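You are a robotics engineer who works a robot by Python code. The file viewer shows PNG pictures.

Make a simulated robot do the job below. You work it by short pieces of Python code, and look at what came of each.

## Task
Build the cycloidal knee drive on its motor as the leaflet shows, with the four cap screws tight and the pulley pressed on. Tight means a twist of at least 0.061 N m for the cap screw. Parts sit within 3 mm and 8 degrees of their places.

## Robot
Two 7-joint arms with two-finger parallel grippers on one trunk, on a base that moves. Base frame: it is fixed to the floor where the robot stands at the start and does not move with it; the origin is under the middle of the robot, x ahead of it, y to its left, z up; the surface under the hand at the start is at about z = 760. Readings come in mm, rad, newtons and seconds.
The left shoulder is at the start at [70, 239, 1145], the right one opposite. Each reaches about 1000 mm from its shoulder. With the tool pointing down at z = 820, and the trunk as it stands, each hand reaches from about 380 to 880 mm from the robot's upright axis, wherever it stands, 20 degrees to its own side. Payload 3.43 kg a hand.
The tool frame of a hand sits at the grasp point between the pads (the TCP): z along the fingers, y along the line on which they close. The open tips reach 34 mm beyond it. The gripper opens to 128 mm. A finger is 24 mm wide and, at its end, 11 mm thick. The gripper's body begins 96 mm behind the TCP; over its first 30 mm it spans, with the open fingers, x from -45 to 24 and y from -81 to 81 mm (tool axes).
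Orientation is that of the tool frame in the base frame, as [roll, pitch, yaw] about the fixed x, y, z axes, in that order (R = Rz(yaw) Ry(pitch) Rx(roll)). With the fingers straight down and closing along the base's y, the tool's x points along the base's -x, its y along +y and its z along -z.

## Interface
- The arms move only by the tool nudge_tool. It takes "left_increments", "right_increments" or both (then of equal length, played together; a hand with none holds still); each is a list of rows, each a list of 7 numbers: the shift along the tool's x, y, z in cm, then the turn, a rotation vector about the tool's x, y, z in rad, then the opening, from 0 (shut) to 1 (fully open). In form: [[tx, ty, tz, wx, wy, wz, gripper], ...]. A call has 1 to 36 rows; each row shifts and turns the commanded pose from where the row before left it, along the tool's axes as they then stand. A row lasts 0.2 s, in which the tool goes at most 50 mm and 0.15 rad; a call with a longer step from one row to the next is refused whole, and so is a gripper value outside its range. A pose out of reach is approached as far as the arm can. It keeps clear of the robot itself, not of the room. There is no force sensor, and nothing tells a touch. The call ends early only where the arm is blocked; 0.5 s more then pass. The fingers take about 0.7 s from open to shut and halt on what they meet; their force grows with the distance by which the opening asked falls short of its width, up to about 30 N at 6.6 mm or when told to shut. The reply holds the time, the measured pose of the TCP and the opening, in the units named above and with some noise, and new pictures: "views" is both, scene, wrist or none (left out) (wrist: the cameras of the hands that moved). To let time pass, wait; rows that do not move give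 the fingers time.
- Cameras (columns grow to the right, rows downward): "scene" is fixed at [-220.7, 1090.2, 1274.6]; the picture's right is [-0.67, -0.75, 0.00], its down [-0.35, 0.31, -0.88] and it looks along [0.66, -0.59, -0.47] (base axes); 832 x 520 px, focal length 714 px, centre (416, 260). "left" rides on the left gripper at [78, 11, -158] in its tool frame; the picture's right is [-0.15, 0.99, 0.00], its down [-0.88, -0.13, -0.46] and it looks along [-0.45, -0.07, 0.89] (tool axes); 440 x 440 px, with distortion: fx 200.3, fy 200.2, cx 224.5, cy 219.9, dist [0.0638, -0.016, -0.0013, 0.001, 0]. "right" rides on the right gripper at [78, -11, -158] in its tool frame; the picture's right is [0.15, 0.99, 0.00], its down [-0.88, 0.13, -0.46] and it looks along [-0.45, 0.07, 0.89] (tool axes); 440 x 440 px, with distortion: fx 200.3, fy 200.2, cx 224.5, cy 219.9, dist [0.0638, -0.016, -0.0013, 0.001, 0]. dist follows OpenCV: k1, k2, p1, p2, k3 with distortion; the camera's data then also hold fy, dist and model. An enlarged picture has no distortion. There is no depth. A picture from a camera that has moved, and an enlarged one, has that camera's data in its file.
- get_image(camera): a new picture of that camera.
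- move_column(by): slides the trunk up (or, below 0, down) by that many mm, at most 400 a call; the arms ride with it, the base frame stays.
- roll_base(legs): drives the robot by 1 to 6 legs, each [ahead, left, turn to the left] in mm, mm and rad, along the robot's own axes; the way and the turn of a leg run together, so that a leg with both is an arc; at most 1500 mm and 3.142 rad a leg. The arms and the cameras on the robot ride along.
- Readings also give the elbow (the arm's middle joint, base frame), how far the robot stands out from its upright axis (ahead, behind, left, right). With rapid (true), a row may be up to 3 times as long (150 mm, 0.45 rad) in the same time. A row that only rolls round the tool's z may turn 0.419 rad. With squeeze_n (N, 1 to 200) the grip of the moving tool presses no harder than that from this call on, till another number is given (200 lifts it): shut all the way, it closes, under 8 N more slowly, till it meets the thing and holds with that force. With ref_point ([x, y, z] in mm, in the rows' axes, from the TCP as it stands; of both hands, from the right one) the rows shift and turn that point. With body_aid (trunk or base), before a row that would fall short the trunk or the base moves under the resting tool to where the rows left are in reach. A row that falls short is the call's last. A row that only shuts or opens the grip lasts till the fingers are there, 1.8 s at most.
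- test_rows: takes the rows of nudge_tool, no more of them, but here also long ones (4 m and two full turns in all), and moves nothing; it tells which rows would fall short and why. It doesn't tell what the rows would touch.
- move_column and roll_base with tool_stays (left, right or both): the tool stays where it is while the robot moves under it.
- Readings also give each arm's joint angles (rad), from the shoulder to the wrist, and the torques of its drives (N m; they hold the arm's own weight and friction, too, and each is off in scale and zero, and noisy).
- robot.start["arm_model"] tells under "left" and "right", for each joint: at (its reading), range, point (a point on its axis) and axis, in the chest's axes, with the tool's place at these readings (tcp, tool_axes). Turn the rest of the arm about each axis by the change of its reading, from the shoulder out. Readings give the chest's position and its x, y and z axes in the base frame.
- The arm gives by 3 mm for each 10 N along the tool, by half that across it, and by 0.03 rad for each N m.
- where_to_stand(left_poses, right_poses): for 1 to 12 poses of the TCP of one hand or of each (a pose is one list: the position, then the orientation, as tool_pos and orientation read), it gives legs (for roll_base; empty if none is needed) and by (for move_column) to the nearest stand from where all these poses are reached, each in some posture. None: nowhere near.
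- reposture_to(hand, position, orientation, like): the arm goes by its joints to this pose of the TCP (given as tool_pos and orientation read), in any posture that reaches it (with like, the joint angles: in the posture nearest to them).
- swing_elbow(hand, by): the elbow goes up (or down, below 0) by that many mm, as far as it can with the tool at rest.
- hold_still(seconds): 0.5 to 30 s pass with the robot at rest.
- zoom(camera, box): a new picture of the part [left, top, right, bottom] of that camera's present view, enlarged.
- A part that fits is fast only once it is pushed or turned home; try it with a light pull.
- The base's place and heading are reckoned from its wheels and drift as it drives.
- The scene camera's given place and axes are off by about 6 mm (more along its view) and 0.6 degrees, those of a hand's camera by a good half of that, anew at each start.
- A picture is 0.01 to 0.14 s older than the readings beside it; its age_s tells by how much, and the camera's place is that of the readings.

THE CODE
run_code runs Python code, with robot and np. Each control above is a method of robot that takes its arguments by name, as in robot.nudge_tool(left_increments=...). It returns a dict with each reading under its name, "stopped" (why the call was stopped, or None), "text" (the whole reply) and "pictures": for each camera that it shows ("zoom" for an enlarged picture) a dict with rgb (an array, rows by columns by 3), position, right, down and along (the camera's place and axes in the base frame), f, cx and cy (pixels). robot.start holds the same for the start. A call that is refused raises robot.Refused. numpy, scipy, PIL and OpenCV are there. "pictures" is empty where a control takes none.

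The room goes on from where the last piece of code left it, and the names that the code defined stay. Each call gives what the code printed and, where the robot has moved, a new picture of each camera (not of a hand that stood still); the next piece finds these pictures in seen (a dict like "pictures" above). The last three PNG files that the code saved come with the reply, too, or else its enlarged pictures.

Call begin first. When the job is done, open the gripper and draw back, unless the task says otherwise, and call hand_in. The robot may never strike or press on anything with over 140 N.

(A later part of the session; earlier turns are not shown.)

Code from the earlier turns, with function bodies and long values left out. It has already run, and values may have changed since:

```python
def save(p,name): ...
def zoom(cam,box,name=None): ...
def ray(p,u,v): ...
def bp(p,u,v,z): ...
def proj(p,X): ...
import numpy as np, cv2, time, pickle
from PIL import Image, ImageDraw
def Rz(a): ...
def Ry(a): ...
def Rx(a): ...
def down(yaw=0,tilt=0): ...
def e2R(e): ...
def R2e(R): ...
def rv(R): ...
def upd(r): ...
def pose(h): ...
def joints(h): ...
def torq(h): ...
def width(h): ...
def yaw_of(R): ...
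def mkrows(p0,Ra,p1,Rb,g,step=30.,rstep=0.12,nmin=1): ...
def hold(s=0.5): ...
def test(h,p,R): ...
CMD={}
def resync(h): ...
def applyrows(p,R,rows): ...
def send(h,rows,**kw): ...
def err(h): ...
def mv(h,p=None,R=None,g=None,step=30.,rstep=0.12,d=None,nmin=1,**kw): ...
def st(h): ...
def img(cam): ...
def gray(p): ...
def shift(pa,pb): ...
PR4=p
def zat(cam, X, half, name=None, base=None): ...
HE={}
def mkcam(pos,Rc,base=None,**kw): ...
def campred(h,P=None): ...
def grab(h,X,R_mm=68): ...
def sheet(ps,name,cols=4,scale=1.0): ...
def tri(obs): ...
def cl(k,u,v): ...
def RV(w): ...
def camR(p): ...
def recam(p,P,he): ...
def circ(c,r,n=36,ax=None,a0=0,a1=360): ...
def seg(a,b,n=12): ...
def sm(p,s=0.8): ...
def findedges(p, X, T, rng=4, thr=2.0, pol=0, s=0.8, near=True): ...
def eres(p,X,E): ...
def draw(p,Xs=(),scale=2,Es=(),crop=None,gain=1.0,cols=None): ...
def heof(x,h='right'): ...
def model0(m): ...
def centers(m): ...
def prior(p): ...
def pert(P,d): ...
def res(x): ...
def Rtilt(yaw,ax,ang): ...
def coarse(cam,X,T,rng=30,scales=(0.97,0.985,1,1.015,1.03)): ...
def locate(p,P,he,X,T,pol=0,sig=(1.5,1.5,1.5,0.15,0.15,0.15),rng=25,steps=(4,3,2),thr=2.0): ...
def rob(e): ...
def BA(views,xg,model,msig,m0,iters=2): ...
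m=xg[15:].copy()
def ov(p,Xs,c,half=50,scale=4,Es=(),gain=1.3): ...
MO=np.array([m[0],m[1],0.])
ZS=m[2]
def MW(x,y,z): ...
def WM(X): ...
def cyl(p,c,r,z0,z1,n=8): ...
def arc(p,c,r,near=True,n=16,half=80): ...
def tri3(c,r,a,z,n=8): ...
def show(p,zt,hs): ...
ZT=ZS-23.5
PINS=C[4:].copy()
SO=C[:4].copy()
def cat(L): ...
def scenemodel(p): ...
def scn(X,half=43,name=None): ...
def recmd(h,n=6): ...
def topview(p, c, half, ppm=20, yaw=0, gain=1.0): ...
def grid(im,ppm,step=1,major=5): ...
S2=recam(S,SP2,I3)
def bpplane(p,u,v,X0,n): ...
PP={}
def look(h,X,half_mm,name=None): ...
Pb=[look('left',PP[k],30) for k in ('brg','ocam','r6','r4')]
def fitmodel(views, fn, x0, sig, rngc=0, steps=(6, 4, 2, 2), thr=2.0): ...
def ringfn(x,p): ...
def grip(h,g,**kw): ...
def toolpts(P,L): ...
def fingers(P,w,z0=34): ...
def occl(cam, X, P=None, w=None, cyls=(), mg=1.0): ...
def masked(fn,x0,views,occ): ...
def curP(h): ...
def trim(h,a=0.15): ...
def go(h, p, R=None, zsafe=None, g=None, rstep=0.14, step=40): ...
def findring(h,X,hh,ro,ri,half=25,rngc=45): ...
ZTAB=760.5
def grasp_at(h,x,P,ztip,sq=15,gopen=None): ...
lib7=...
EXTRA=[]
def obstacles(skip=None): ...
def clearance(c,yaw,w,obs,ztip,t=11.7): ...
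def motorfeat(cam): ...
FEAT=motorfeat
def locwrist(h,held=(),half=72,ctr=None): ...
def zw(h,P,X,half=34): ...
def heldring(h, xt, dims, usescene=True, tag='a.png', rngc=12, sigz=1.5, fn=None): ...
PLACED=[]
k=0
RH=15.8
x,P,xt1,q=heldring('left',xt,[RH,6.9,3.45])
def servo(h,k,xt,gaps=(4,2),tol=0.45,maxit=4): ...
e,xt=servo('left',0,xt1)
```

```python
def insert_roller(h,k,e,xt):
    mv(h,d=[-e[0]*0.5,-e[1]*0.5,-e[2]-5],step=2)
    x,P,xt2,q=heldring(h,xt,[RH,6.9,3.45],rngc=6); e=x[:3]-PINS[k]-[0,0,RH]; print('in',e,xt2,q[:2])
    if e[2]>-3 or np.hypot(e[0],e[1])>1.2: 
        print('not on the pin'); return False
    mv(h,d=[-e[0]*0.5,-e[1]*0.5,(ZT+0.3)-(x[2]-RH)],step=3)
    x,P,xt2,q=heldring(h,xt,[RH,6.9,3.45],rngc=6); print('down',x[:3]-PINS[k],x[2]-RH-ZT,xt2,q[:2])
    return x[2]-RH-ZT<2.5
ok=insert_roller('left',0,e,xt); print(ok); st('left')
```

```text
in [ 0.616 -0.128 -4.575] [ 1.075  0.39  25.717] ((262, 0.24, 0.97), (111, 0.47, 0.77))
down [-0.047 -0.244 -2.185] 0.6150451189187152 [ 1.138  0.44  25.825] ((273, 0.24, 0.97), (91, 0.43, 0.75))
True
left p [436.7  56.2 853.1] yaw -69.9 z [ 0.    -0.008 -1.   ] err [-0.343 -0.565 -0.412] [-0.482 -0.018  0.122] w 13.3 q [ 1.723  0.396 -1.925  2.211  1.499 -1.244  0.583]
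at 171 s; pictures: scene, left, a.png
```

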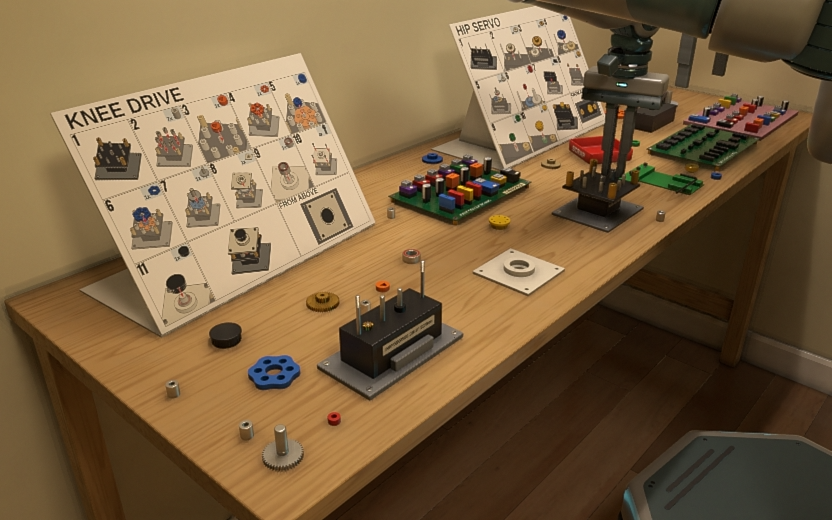

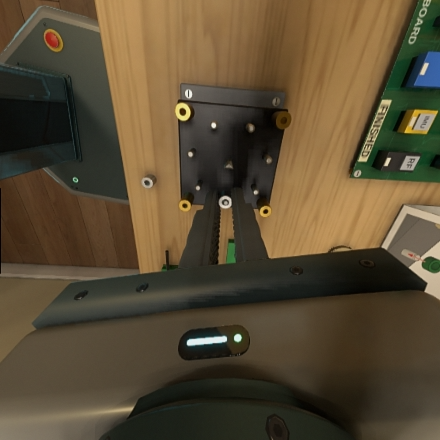

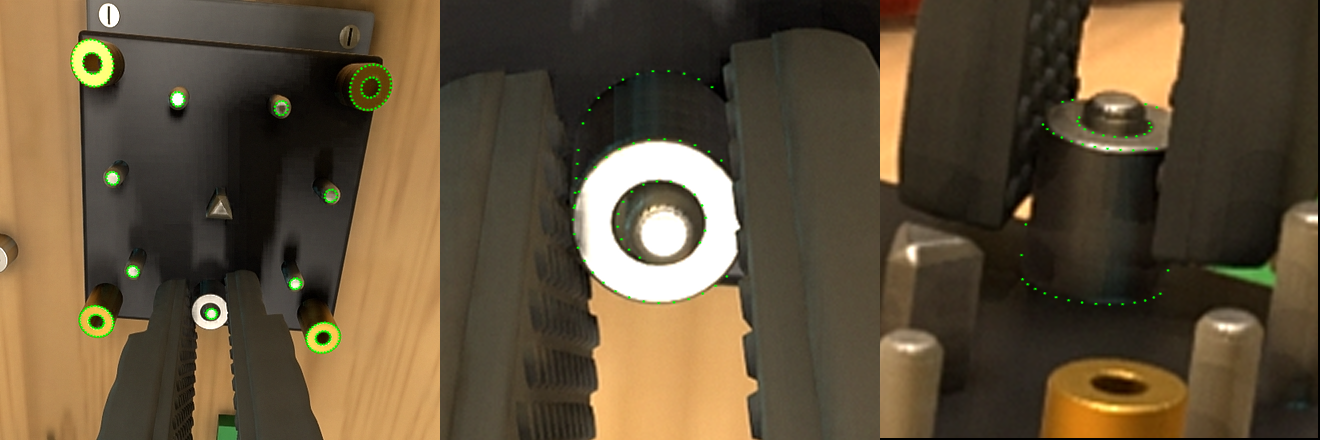

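```python
def release_roller(h,k):
    mv(h,d=[0,0,-1.0]); grip(h,18.5/128); hold(0.5); mv(h,d=[0,0,25],step=8); mv(h,d=[0,0,45]); PLACED.append(k)
def pick_roller(h,X,yaw,zsafe=920):
    go(h,[X[0],X[1],ZTAB+16+12+34],down(yaw),zsafe=zsafe,g=30/128)
    x,q,p,P,im=findring(h,X,RH,7,3.4); print('found',x,q,P[0]); Image.fromarray(im).save('b.png')
    if q[2]<0.6 or np.hypot(x[0]-P[0][0],x[1]-P[0][1])>9: raise RuntimeError('bad fit')
    grasp_at(h,x,P,ZTAB+7); print('w',width(h))
    if not 12<width(h)<14.5: raise RuntimeError('bad grasp')
    mv(h,d=[0,0,20],step=10); trim(h)
def place_roller(h,k,yaw,zsafe=920):
    xt=np.array([0.5,0,25.5])
    go(h,[PINS[k][0],PINS[k][1],PINS[k][2]+10+RH+xt[2]],down(yaw),zsafe=zsafe)
    x,P,xt,q=heldring(h,xt,[RH,6.9,3.45]); print('first',x[:3]-PINS[k]-[0,0,RH],xt,q[:2])
    if q[0][2]<0.8 or q[1][2]<0.55: raise RuntimeError('bad fit')
    e,xt=servo(h,k,xt)
    if np.hypot(e[0],e[1])>0.9: raise RuntimeError('not aligned')
    if not insert_roller(h,k,e,xt): raise RuntimeError('not inserted')
    release_roller(h,k)
release_roller('left',0)
pick_roller('left',PP['r6'],8)
place_roller('left',1,-55)
scn([433,93,820],43,'c.png');
```

```text
found [439.511 601.724 776.3    15.799   6.972   3.465] (80, 0.36, 0.97) [439.35 598.9  820.75]
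w 13.0
first [ 1.856 -0.466 11.772] [-1.097  0.156 25.338] ((232, 0.23, 0.94), (119, 0.36, 0.84))
e [ 1.836 -0.452 11.787] [-1.079  0.174 25.318] ((227, 0.24, 0.95), (118, 0.36, 0.82))
e [-0.593 -0.565  3.537] [-0.989  0.258 25.206] ((227, 0.23, 0.96), (120, 0.45, 0.75))
e [-0.374 -0.552  2.688] [-1.007  0.21  25.22 ] ((233, 0.25, 0.96), (122, 0.49, 0.75))
e [0.498 0.266 1.872] [-0.997  0.22  25.128] ((236, 0.23, 0.94), (116, 0.47, 0.77))
e [-0.663  0.247  2.062] [-0.997  0.238 25.199] ((231, 0.21, 0.95), (121, 0.47, 0.76))
e [ 0.349 -0.286  1.309] [-1.022  0.193 25.239] ((236, 0.23, 0.94), (122, 0.5, 0.73))
e [ 0.368 -0.207  1.359] [-0.994  0.234 25.225] ((236, 0.24, 0.95), (119, 0.52, 0.71))
in [ 0.257  0.149 -4.389] [-0.975  0.187 25.159] ((228, 0.23, 0.95), (122, 0.53, 0.69))
down [ 0.225  0.168 -2.674] 0.12534094776253824 [-0.982  0.127 25.237] ((241, 0.24, 0.96), (99, 0.67, 0.66))
at 206 s; pictures: scene, left, b.png, a.png, c.png
```

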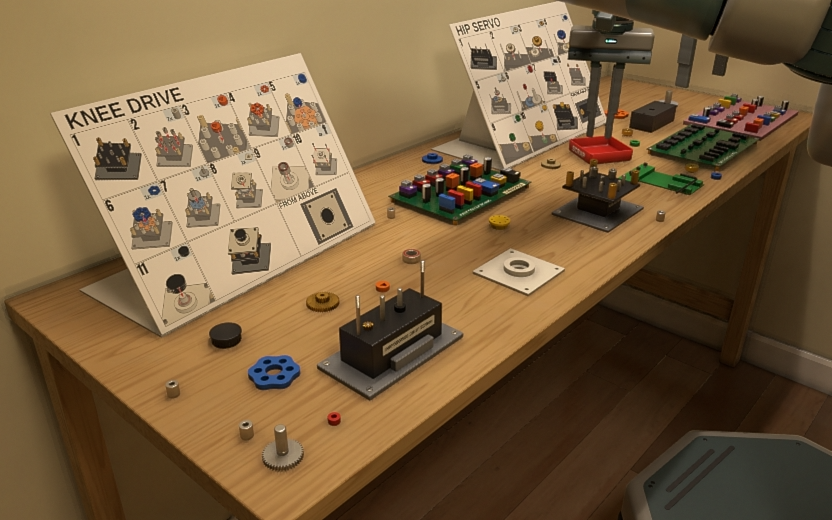

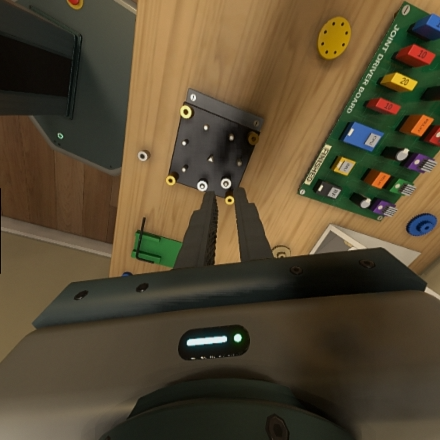

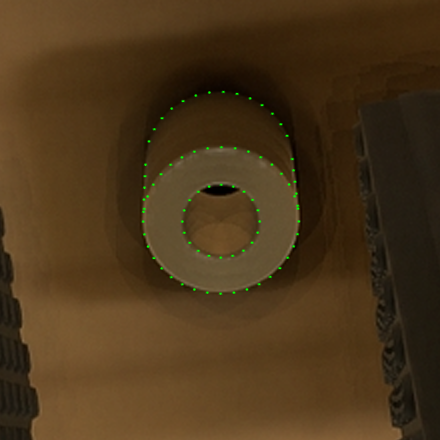

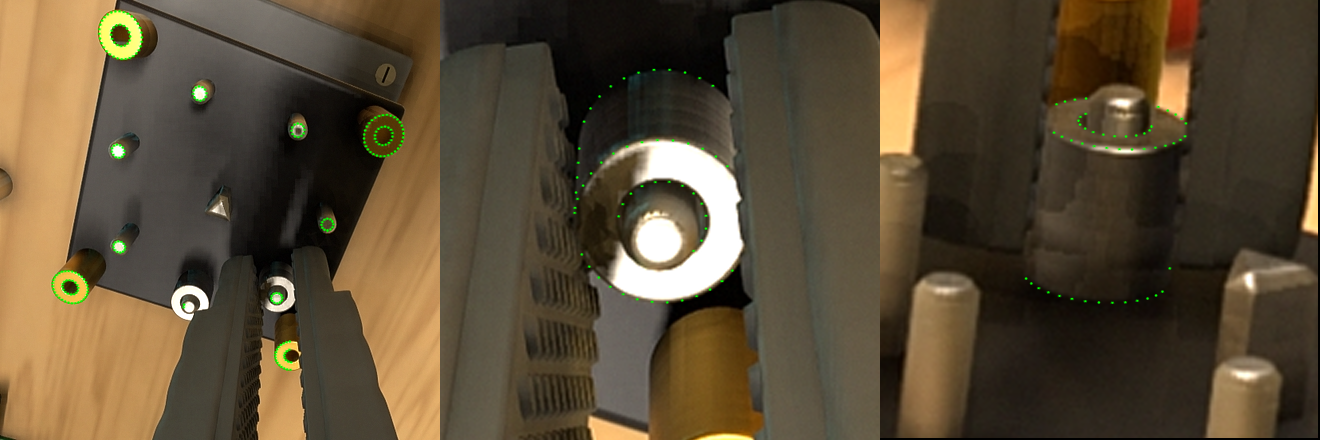

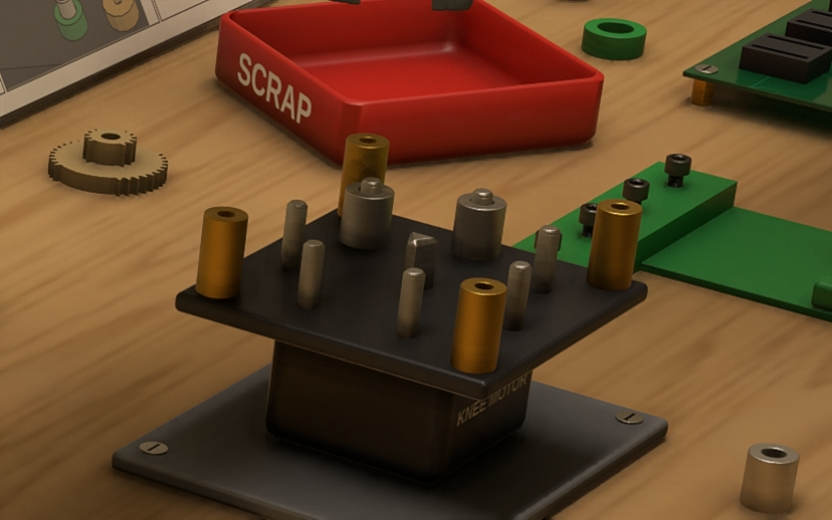

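```python
print('board corners',bp(S2,390,198,770),bp(S2,455,221,770),bp(S2,531,184,770), bp(Pb[3],128,380,770), bp(Pb[3],15,150,770))
print('leaflet corner',bp(Pb[3],362,185,765))
pick_roller('left',PP['r4'],-80)
place_roller('left',6,-103)
scn([433,93,820],43,'c.png');
```

```text
board corners [700.213 343.706 770.   ] [554.473 322.653 770.   ] [579.172 101.745 770.   ] [701.697 341.444 770.   ] [618.705 330.54  770.   ]
leaflet corner [646.243 422.021 765.   ]
found [652.08  380.727 776.3    15.801   6.662   3.667] (78, 0.29, 0.91) [653.45 381.45 821.6 ]
w 13.6
first [-0.827 -0.227  9.774] [ 0.576  0.347 25.906] ((229, 0.21, 0.98), (84, 0.49, 0.74))
e [-0.751 -0.344  9.783] [ 0.536  0.423 25.895] ((230, 0.22, 1.0), (81, 0.3, 0.81))
e [0.229 0.296 4.288] [ 0.543  0.425 25.934] ((237, 0.22, 0.99), (85, 0.37, 0.79))
e [0.402 0.255 2.503] [ 0.555  0.396 25.928] ((236, 0.2, 0.99), (90, 0.4, 0.76))
e [0.426 0.254 2.542] [ 0.533  0.425 25.963] ((238, 0.23, 0.98), (86, 0.35, 0.78))
e [0.416 0.267 2.524] [ 0.531  0.422 25.966] ((239, 0.24, 0.98), (88, 0.37, 0.77))
e [-1.199 -0.402  2.928] [ 0.56   0.411 25.966] ((241, 0.21, 0.99), (86, 0.41, 0.83))
e [ 0.797 -0.411  2.416] [ 0.545  0.428 25.932] ((234, 0.21, 1.0), (85, 0.35, 0.76))
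in [ 0.475 -0.124 -5.568] [ 0.531  0.361 25.994] ((234, 0.21, 0.99), (86, 0.43, 0.77))
down [ 0.438 -0.035 -1.584] 1.215759139502893 [ 0.511  0.347 26.042] ((248, 0.22, 0.98), (72, 0.31, 0.79))
at 235 s; pictures: scene, left, b.png, a.png, c.png
```

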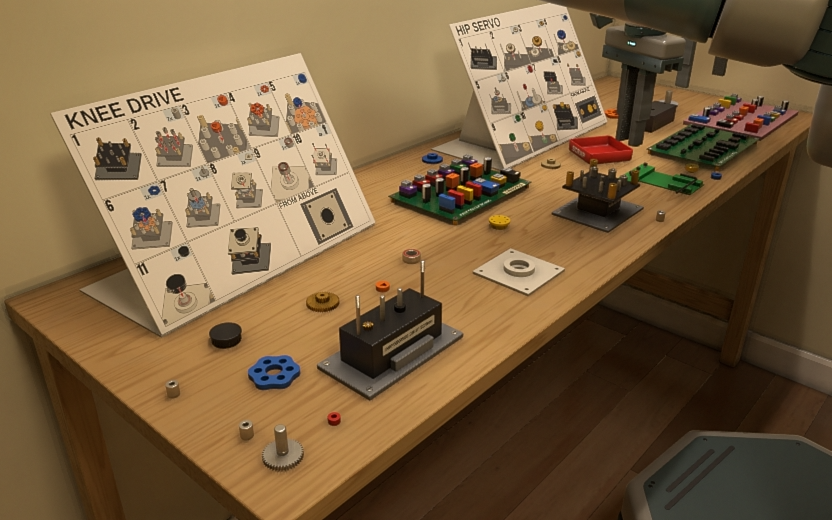

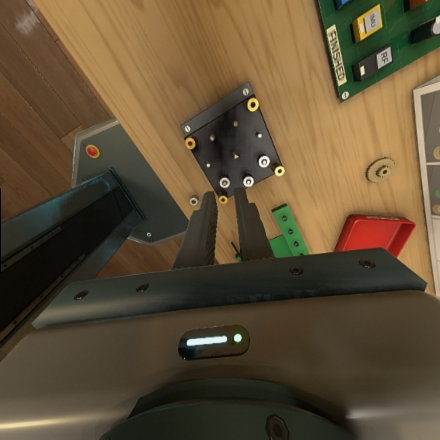

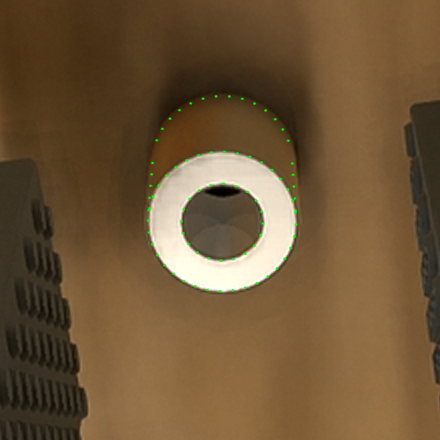

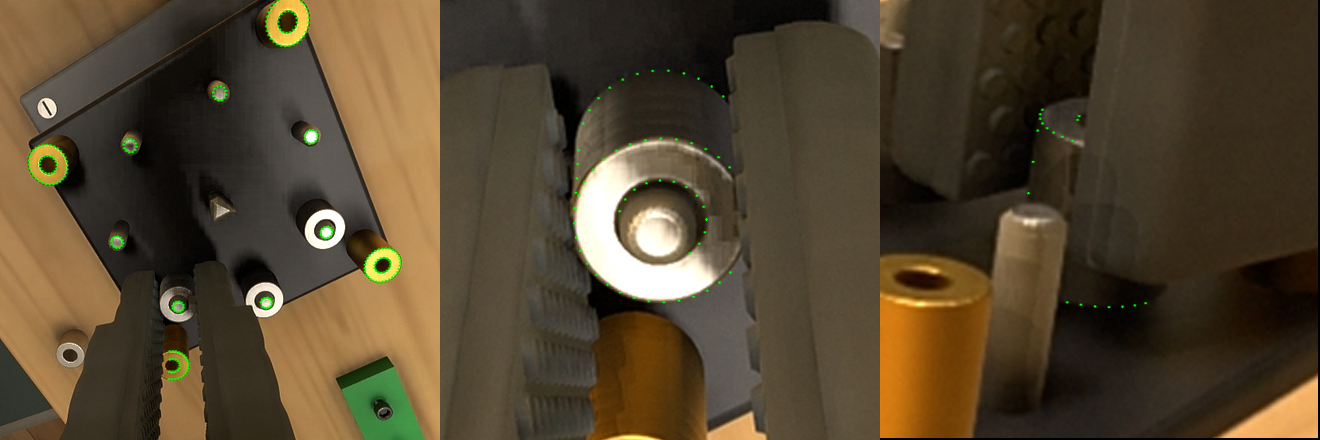

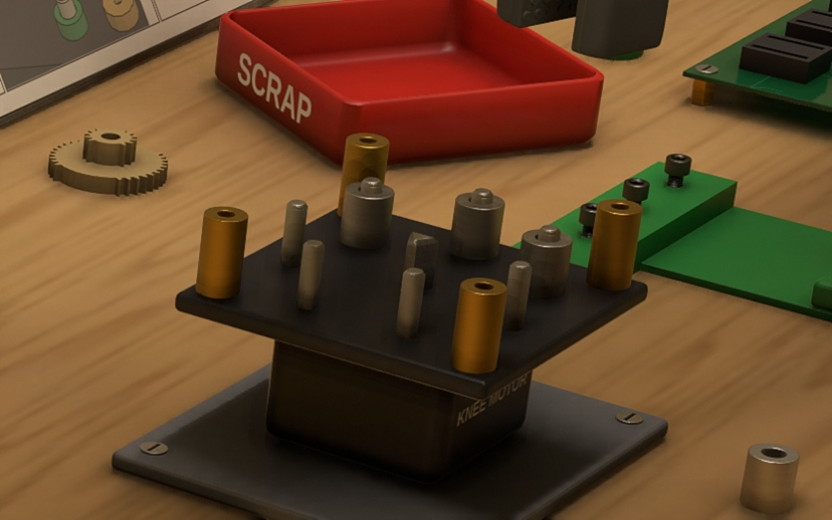

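```python
print('gear',bp(S2,283,455,767))
def servo(h,k,xt,gaps=(4,2),tol=0.6,maxit=3):
    x,P,xt,q=heldring(h,xt,[RH,6.9,3.45],tag=None,rngc=8); e=x[:3]-PINS[k]-[0,0,RH]
    for g in gaps:
        mv(h,d=[-e[0],-e[1],g-e[2]],step=6)
        x,P,xt,q=heldring(h,xt,[RH,6.9,3.45],rngc=6); e=x[:3]-PINS[k]-[0,0,RH]; print('e',e,xt,q[:2])
    for i in range(maxit):
        if np.hypot(e[0],e[1])<tol: break
        mv(h,d=[-e[0]*0.6,-e[1]*0.6,0])
        x,P,xt,q=heldring(h,xt,[RH,6.9,3.45],rngc=6); e=x[:3]-PINS[k]-[0,0,RH]; print('e',e,xt,q[:2])
    return e,xt
go('left',[440,500,940],down(0))
pick_roller('left',PP['r1'],15,zsafe=940)
place_roller('left',3,-8,zsafe=940)
scn([433,93,820],43,'c.png');
```

```text
gear [274.044 830.274 767.   ]
found [444.94  869.896 776.3    15.8     6.96    3.463] (75, 0.31, 0.91) [443.394 868.151 821.   ]
w 13.2
first [ 0.57   0.397 14.533] [ 1.101  0.113 23.445] ((197, 0.23, 0.93), (83, 0.4, 0.88))
e [-1.13  -0.043  3.696] [ 1.114  0.064 23.624] ((190, 0.18, 0.96), (81, 0.54, 0.81))
e [-0.2   -0.885  1.127] [ 1.049  0.126 23.624] ((191, 0.19, 0.96), (80, 0.37, 0.76))
e [ 0.231 -0.518  1.295] [ 0.988  0.113 23.77 ] ((192, 0.21, 0.93), (76, 0.46, 0.79))
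in [ 0.047  0.035 -4.984] [ 1.095  0.043 23.665] ((199, 0.21, 0.95), (77, 0.51, 0.81))
down [ 0.011  0.286 -2.263] 0.5367879421613679 [ 1.436  0.089 23.136] ((208, 0.21, 0.92), (57, 0.36, 0.79))
at 268 s; pictures: scene, left, b.png, a.png, c.png
```

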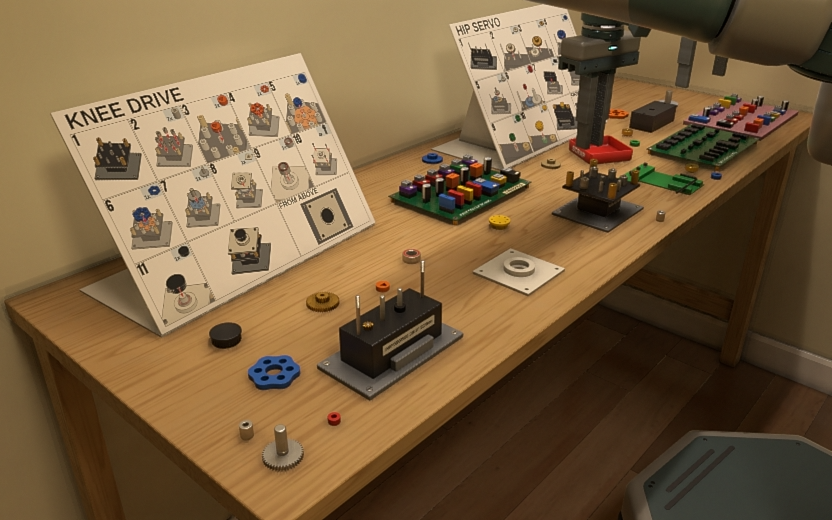

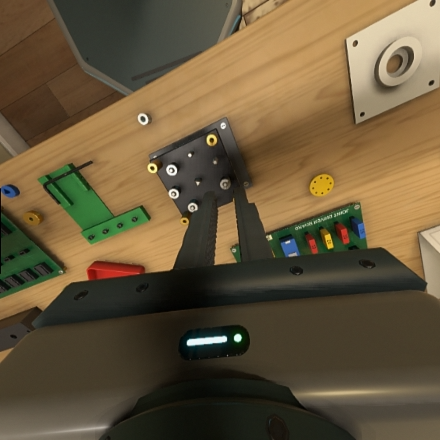

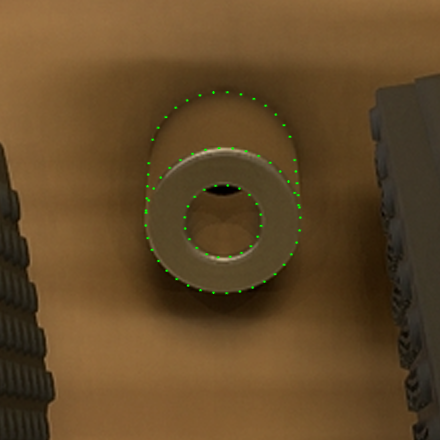

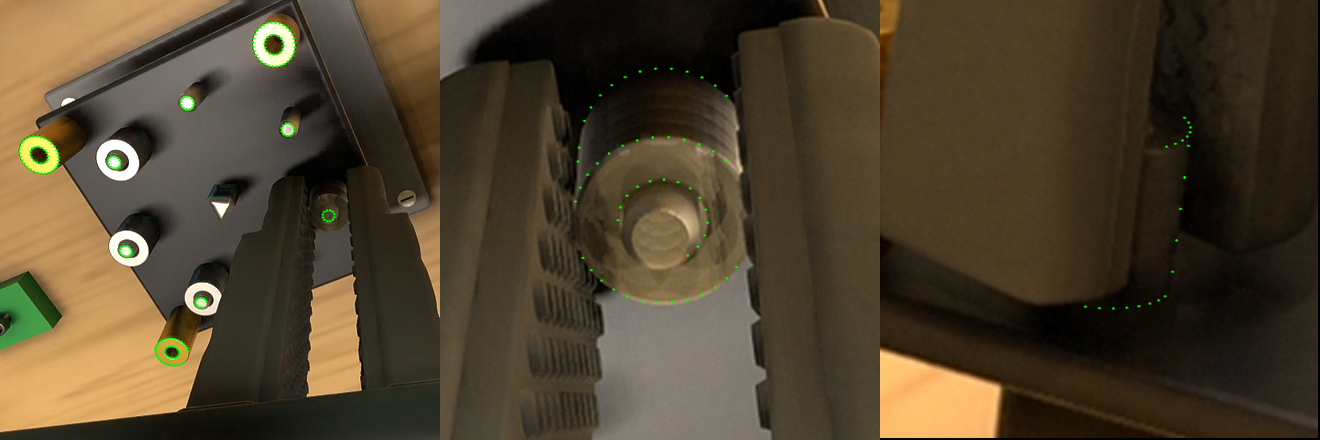

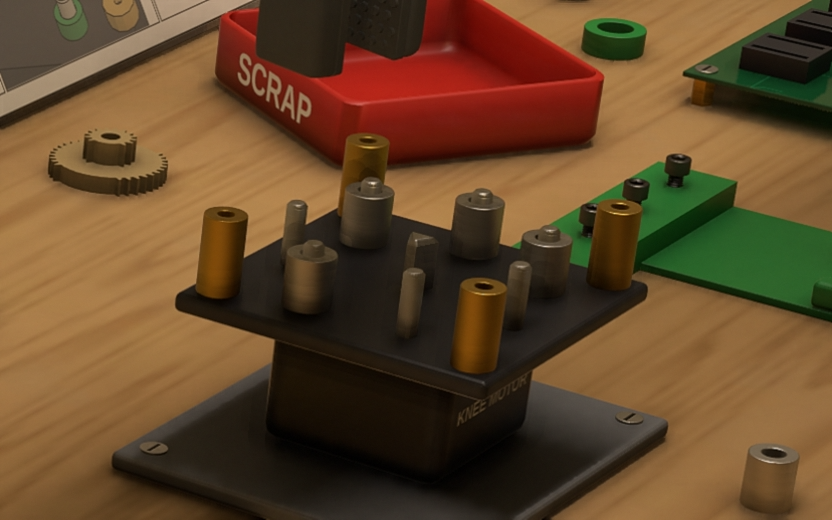

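```python
go('left',[440,500,940],down(0))
pick_roller('left',PP['r2'],10,zsafe=940)
go('left',[440,500,940],down(0))
place_roller('left',4,-30,zsafe=940)
PP['r5']=np.array([342,46.5,ZTAB+RH])
for y in (-30,0,-60): print(y,test('left',[342,46.5,900],down(y)))
scn([433,93,820],43,'c.png');
```

```text
found [329.792 842.352 776.3    15.8     6.886   3.537] (78, 0.34, 0.86) [329.361 839.052 820.15 ]
w 13.6
first [-0.571 -1.437 11.194] [ 0.277  0.084 24.254] ((152, 0.29, 0.93), (102, 0.43, 0.73))
e [0.076 0.893 4.191] [ 0.388  0.228 24.093] ((148, 0.27, 0.93), (108, 0.59, 0.69))
e [ 0.423 -0.047  1.525] [ 0.408  0.232 24.048] ((148, 0.25, 0.92), (108, 0.48, 0.74))
in [ 0.241  0.378 -2.995] [ 0.466  0.223 23.925] ((144, 0.32, 0.88), (111, 0.4, 0.75))
not on the pin
Traceback (most recent call last):
  File "code37", line 5, in <module>
    place_roller('left',4,-30,zsafe=940)
    ~~~~~~~~~~~~^^^^^^^^^^^^^^^^^^^^^^^^
  File "code34", line 18, in place_roller
    if not insert_roller(h,k,e,xt): raise RuntimeError('not inserted')
                                    ^^^^^^^^^^^^^^^^^^^^^^^^^^^^^^^^^^
RuntimeError: not inserted
at 294 s; pictures: scene, left, b.png, a.png
```

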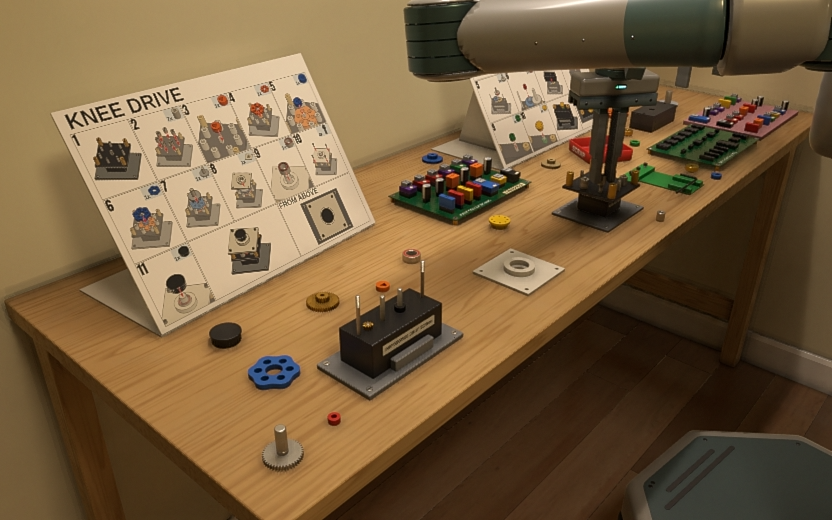

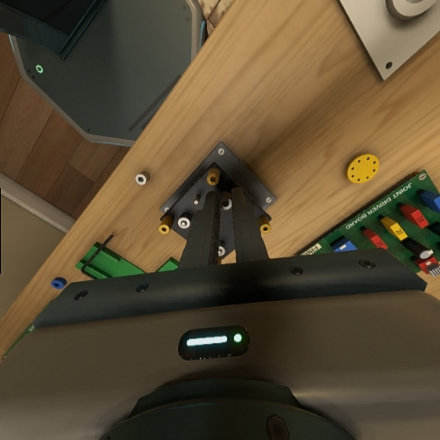

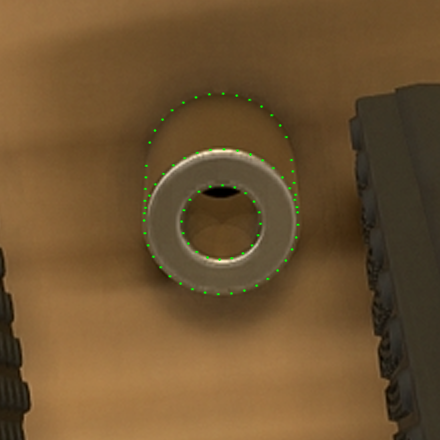

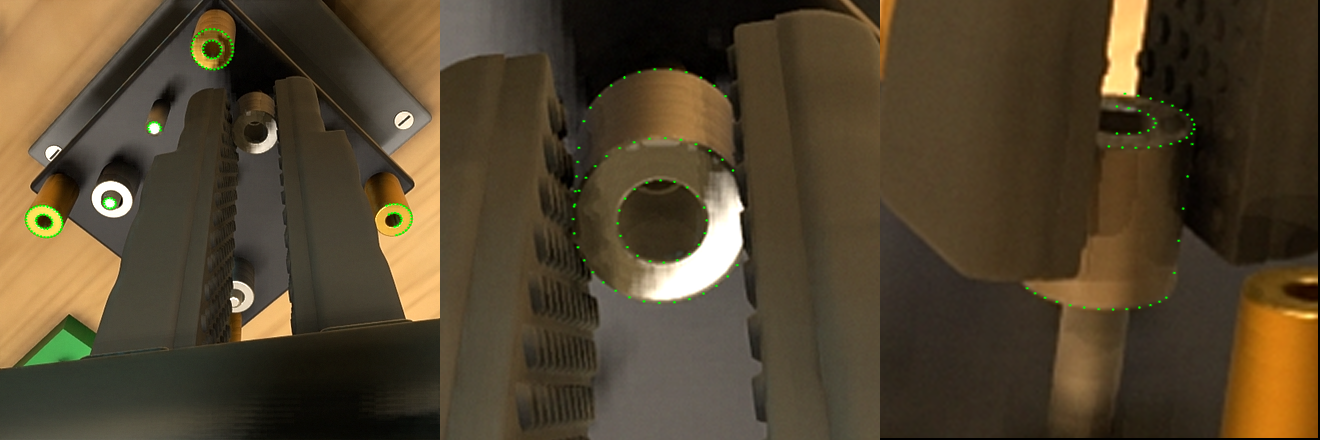

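```python
xt=np.array([0.466,0.223,23.9])
ok=insert_roller('left',4,np.array([0.24,0.38,-3.0+3]),xt); print(ok)
if ok: release_roller('left',4)
PP['r5']=np.array([342,46.5,ZTAB+RH])
for y in (-30,0,-60): print(y,test('left',[342,46.5,900],down(y)))
scn([433,93,820],43,'c.png');
```

```text
in [ 0.281  0.347 -8.526] [ 0.468  0.241 23.914] ((142, 0.31, 0.87), (107, 0.4, 0.74))
down [ 0.19  -0.002 -1.966] 0.8332123875492243 [ 0.75   0.102 23.754] ((151, 0.32, 0.85), (94, 0.43, 0.78))
True
-30 every row is in reach
0 every row is in reach
-60 every row is in reach
at 301 s; pictures: scene, left, a.png, c.png
```

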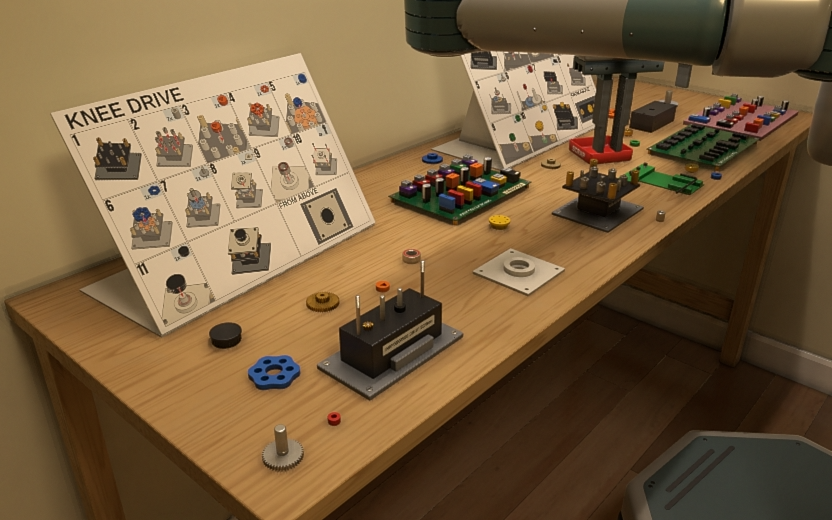

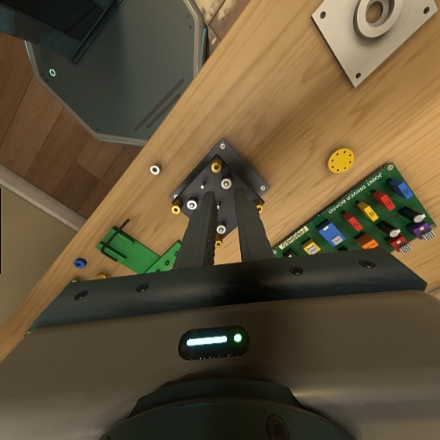

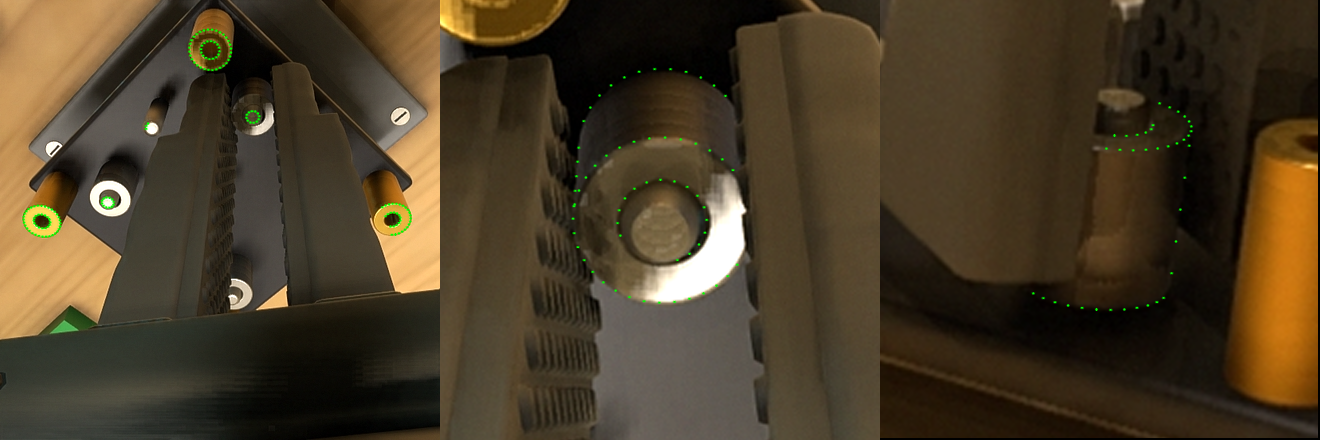

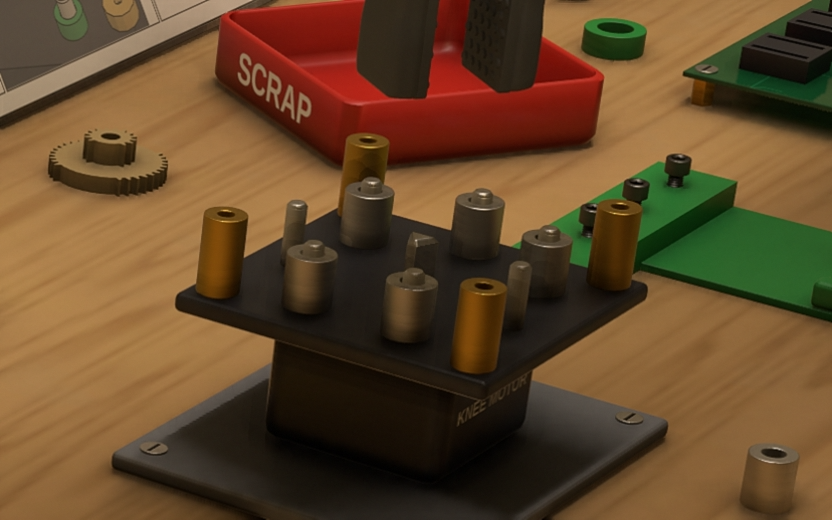

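```python
pick_roller('left',PP['r5'],0,zsafe=920)
mv('left',d=[0,0,90])
place_roller('left',5,-92,zsafe=915)
scn([433,93,820],43,'c.png'); st('left')
```

```text
found [342.019  41.544 776.3    15.8     6.914   3.485] (72, 0.33, 0.96) [342.35  46.85 823.3 ]
w 13.2
first [ 1.328 -2.05  13.908] [-0.36   0.376 25.752] ((217, 0.23, 0.94), (93, 0.51, 0.7))
e [-0.405  2.051  2.445] [-0.402  0.411 25.824] ((209, 0.26, 0.95), (91, 0.44, 0.78))
e [ 0.113 -0.644  1.089] [-0.446  0.396 25.859] ((213, 0.25, 0.95), (90, 0.52, 0.77))
e [ 0.165 -0.586  1.137] [-0.424  0.4   25.778] ((211, 0.24, 0.93), (88, 0.53, 0.74))
e [ 0.163 -0.577  1.152] [-0.408  0.407 25.776] ((212, 0.25, 0.93), (85, 0.52, 0.78))
in [-0.247  0.21  -4.115] [-0.403  0.412 25.874] ((210, 0.24, 0.93), (90, 0.49, 0.77))
down [ 0.469  0.262 -2.633] 0.1664971081393105 [-0.283  0.402 25.561] ((217, 0.24, 0.92), (70, 0.42, 0.73))
left p [398.   98.7 920.3] yaw -91.9 z [-0.001 -0.004 -1.   ] err [1.894 1.468 0.183] [-0.228  0.042  0.064] w 19.1 q [ 1.55   0.539 -1.504  2.386  1.595 -1.618  0.243]
at 326 s; pictures: scene, left, b.png, a.png, c.png
```

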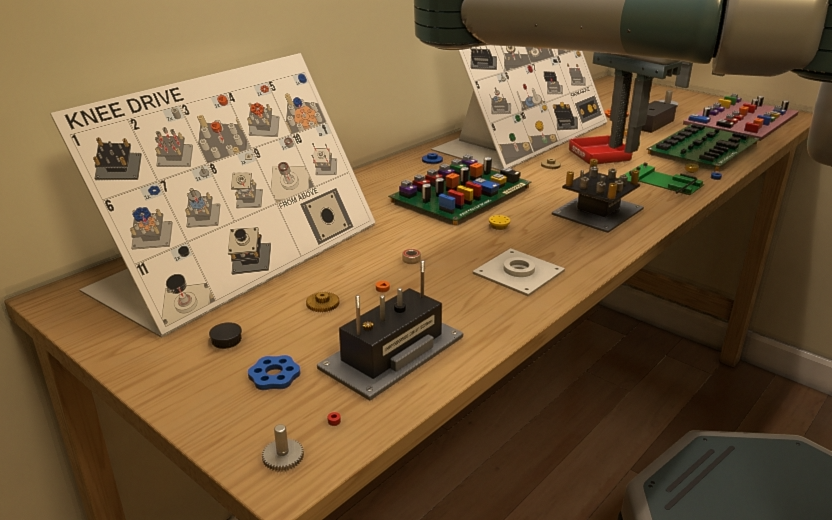

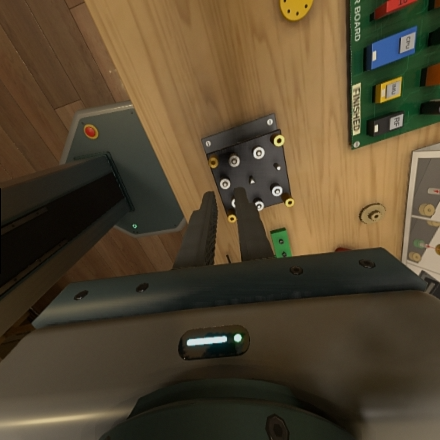

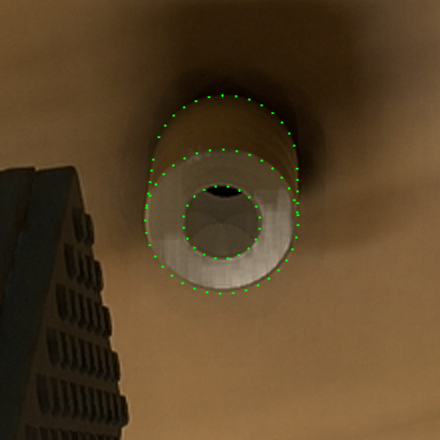

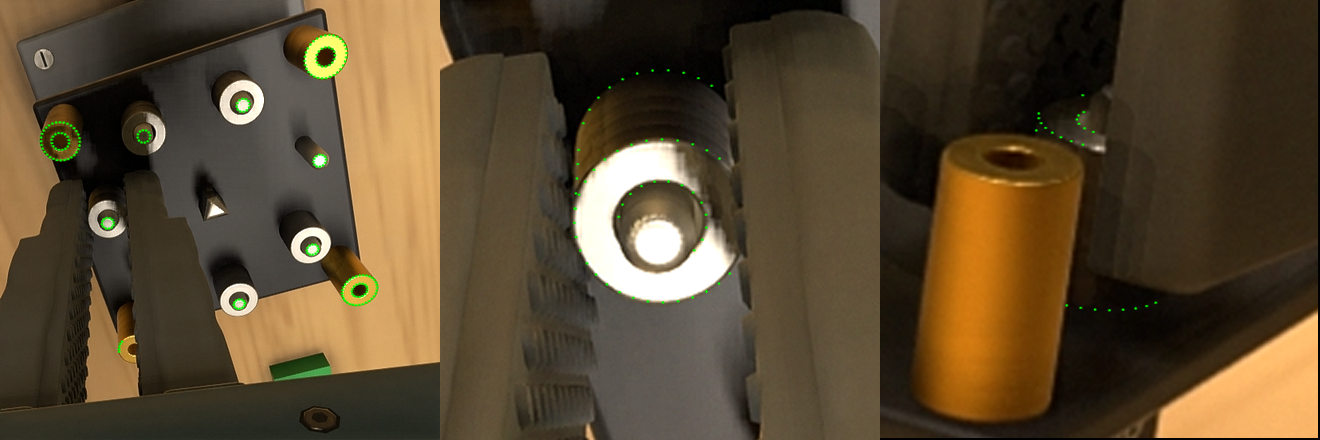

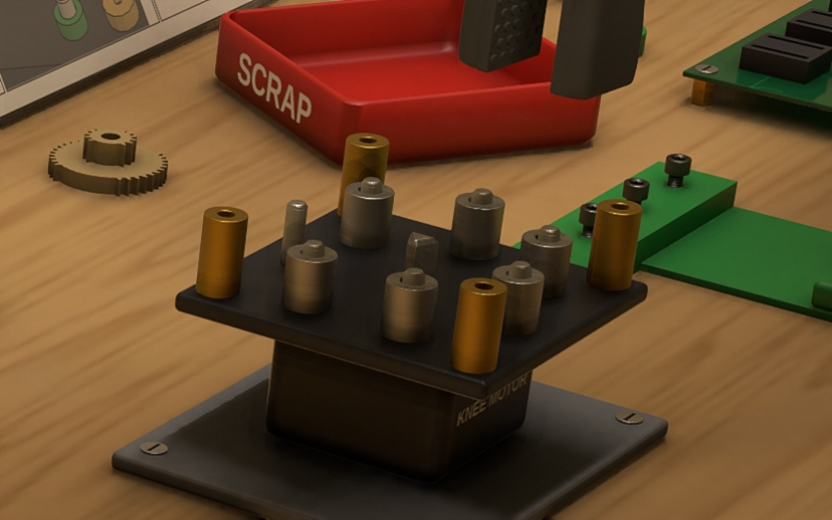

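```python
go('left',[370,330,960],down(-20))
PR4c=recam(PR4,[np.array([722.8,-556.9,962.4]),down(-8)],HE['right'])
print('r7',bp(PR4c,277,258,776),'back edge',bp(PR4c,250,276,ZTAB),bp(PR4c,345,268,ZTAB),bp(PR4c,420,257,ZTAB),'side',bp(PR4c,100,195,ZTAB),bp(PR4c,50,20,ZTAB))
print('leaflet',bp(PR4c,352,167,ZTAB),bp(PR4c,338,252,ZTAB))
go('right',[520,-480,980],down(-8))
r=upd(robot.roll_base(legs=[[150,0,0]])); print(r['text'])
```

```text
r7 [ 909.801 -441.727  776.   ] back edge [ 974.049 -492.791  760.5  ] [ 947.356 -284.503  760.5  ] [ 914.828 -141.037  760.5  ] side [ 777.418 -782.196  760.5  ] [ 543.518 -775.941  760.5  ]
leaflet [ 725.129 -333.564  760.5  ] [ 904.246 -310.278  760.5  ]
t: 333.3
left_tool_pos: [522.7, 329.6, 961.1]
left_orientation: [-3.14, 0.007, 2.794]
left_grip_width: 19.1
left_joint angles: [1.693, 1.262, -1.487, 2.505, 1.747, -1.655, 0.904]
left_joint torques: [9.84, -3.46, 7.03, -1.25, 0.01, -0.25, -0.07]
left_elbow: [380.4, 638.8, 1163.6]
right_tool_pos: [672.9, -478.5, 979.5]
right_orientation: [-3.14, -0.001, 3.01]
right_grip_width: 127.9
right_joint angles: [1.634, 1.276, -1.435, 1.873, -1.497, 1.751, -2.402]
right_joint torques: [20.46, -3.22, 8.13, -0.72, -0.28, -0.86, -0.53]
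right_elbow: [380.0, -638.8, 1150.0]
trunk travel left (down, up): [-620.0, 320.0]
robot x, y, heading: [149.9, -1.8, 0.004]
stands out: [572.0, 299.0, 705.0, 715.0]
chest position: [155.0, -0.5, 1138.9]
chest axes: [[1.0, 0.0025, -0.0024], [-0.0025, 1.0, 0.0003], [0.0024, -0.0003, 1.0]]
at 333 s; pictures: scene, right, left
```

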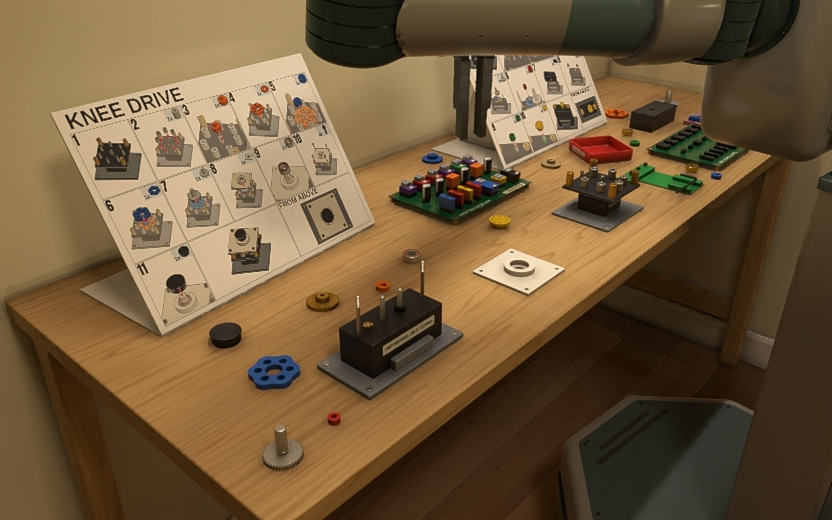

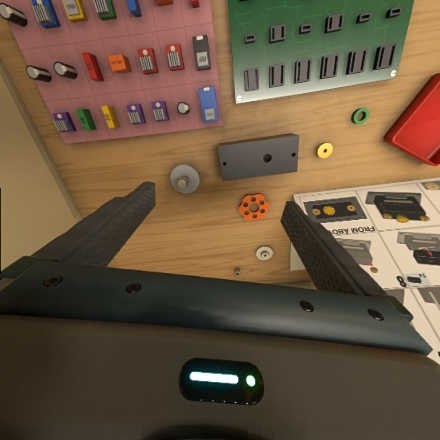

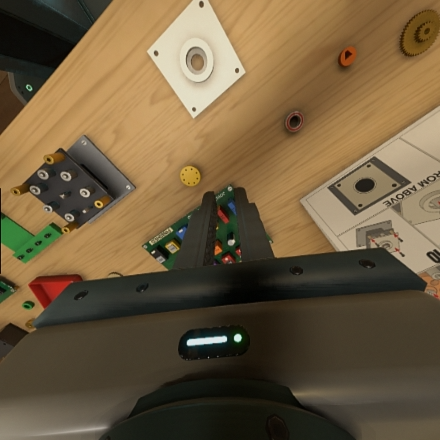

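```python
for h in ('left','right'): resync(h)
recmd('right',4)
go('right',[820,-470,930],down(8),g=30/128); hold(0.5); st('right')
p=img('right'); P=curP('right'); PW=recam(p,P,HE['right'])
pz=look('right',[920,-444,770],90,'a.png')
pz2=zoom('right',[220,130,440,350],'b.png'); pz3=zoom('right',[0,130,220,350],'c.png')
```

```text
recmd [ 0.65  1.3  -0.3   0.    0.    0.  ]
right p [ 818.5 -468.6  928.7] yaw 8.1 z [ 0.003 -0.    -1.   ] err [-1.5  1.4 -1.3] [-0.01  -0.175  0.055] w 29.7 q [ 1.541  0.967 -1.454  1.381 -1.609  1.656 -2.866]
at 339 s; pictures: scene, right, a.png, b.png, c.png
```

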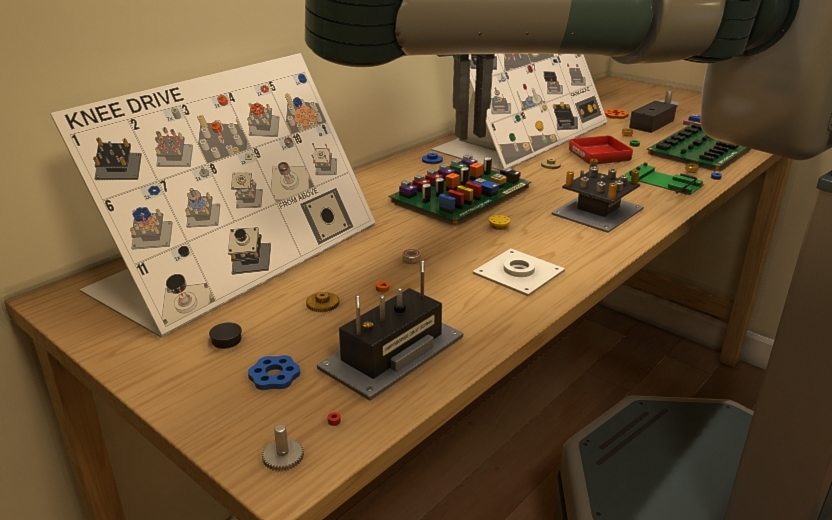

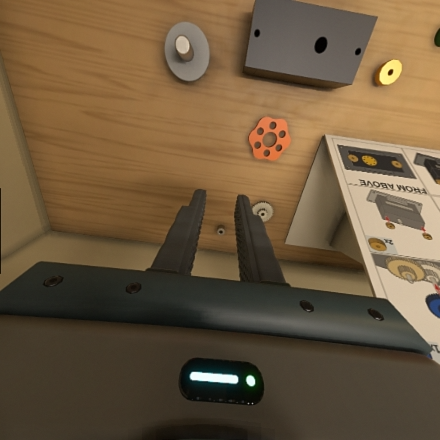

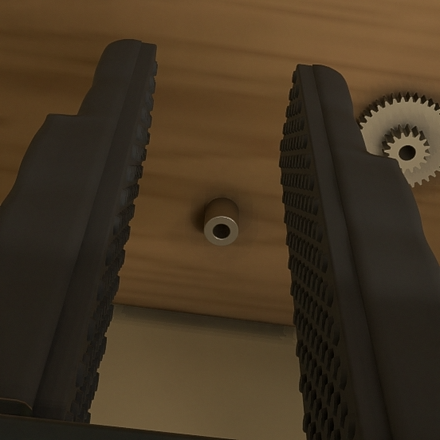

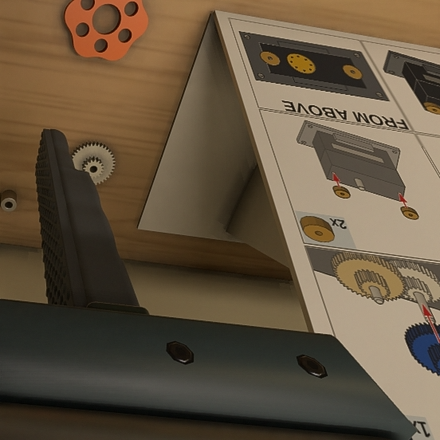

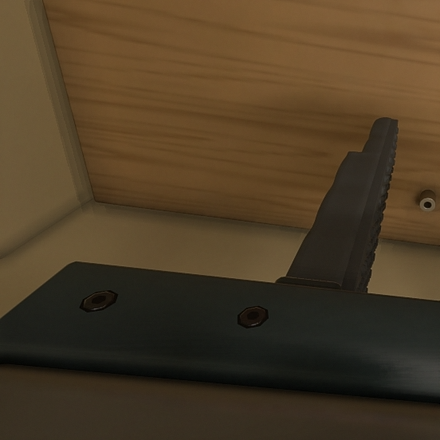

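```python
X7=bp(pz,221,231,ZTAB+RH); print(X7,'edge',bp(pz,115,305,ZTAB),bp(pz,290,324,ZTAB))
R=down(0,-12); tip=np.array([X7[0],X7[1],ZTAB+16+14])
print(test('right',tip-R[:,2]*34,R))
go('right',tip-R[:,2]*34+[0,0,30],R); mv('right',d=[0,0,-30],step=10); st('right')
x,q,p,P,im=findring('right',X7,RH,7,3.4); print('found',x,q,P[0]+P[1][:,2]*34); Image.fromarray(im).save('b.png')
```

```text
[ 920.39  -442.663  776.3  ] edge [ 978.766 -474.85   760.5  ] [ 967.022 -397.912  760.5  ]
every row is in reach
right p [ 913.5 -443.1  826.1] yaw 0.0 z [ 0.205 -0.    -0.979] err [ 0.179 -0.437  2.343] [-0.033  0.197  0.027] w 29.7 q [ 1.375  0.817 -1.442  1.175 -1.761  1.311 -2.777]
found [ 918.47  -442.687  776.3     15.799    6.873    3.377] (78, 0.2, 0.99) [ 920.372 -442.89   791.709]
at 343 s; pictures: scene, right, b.png
```

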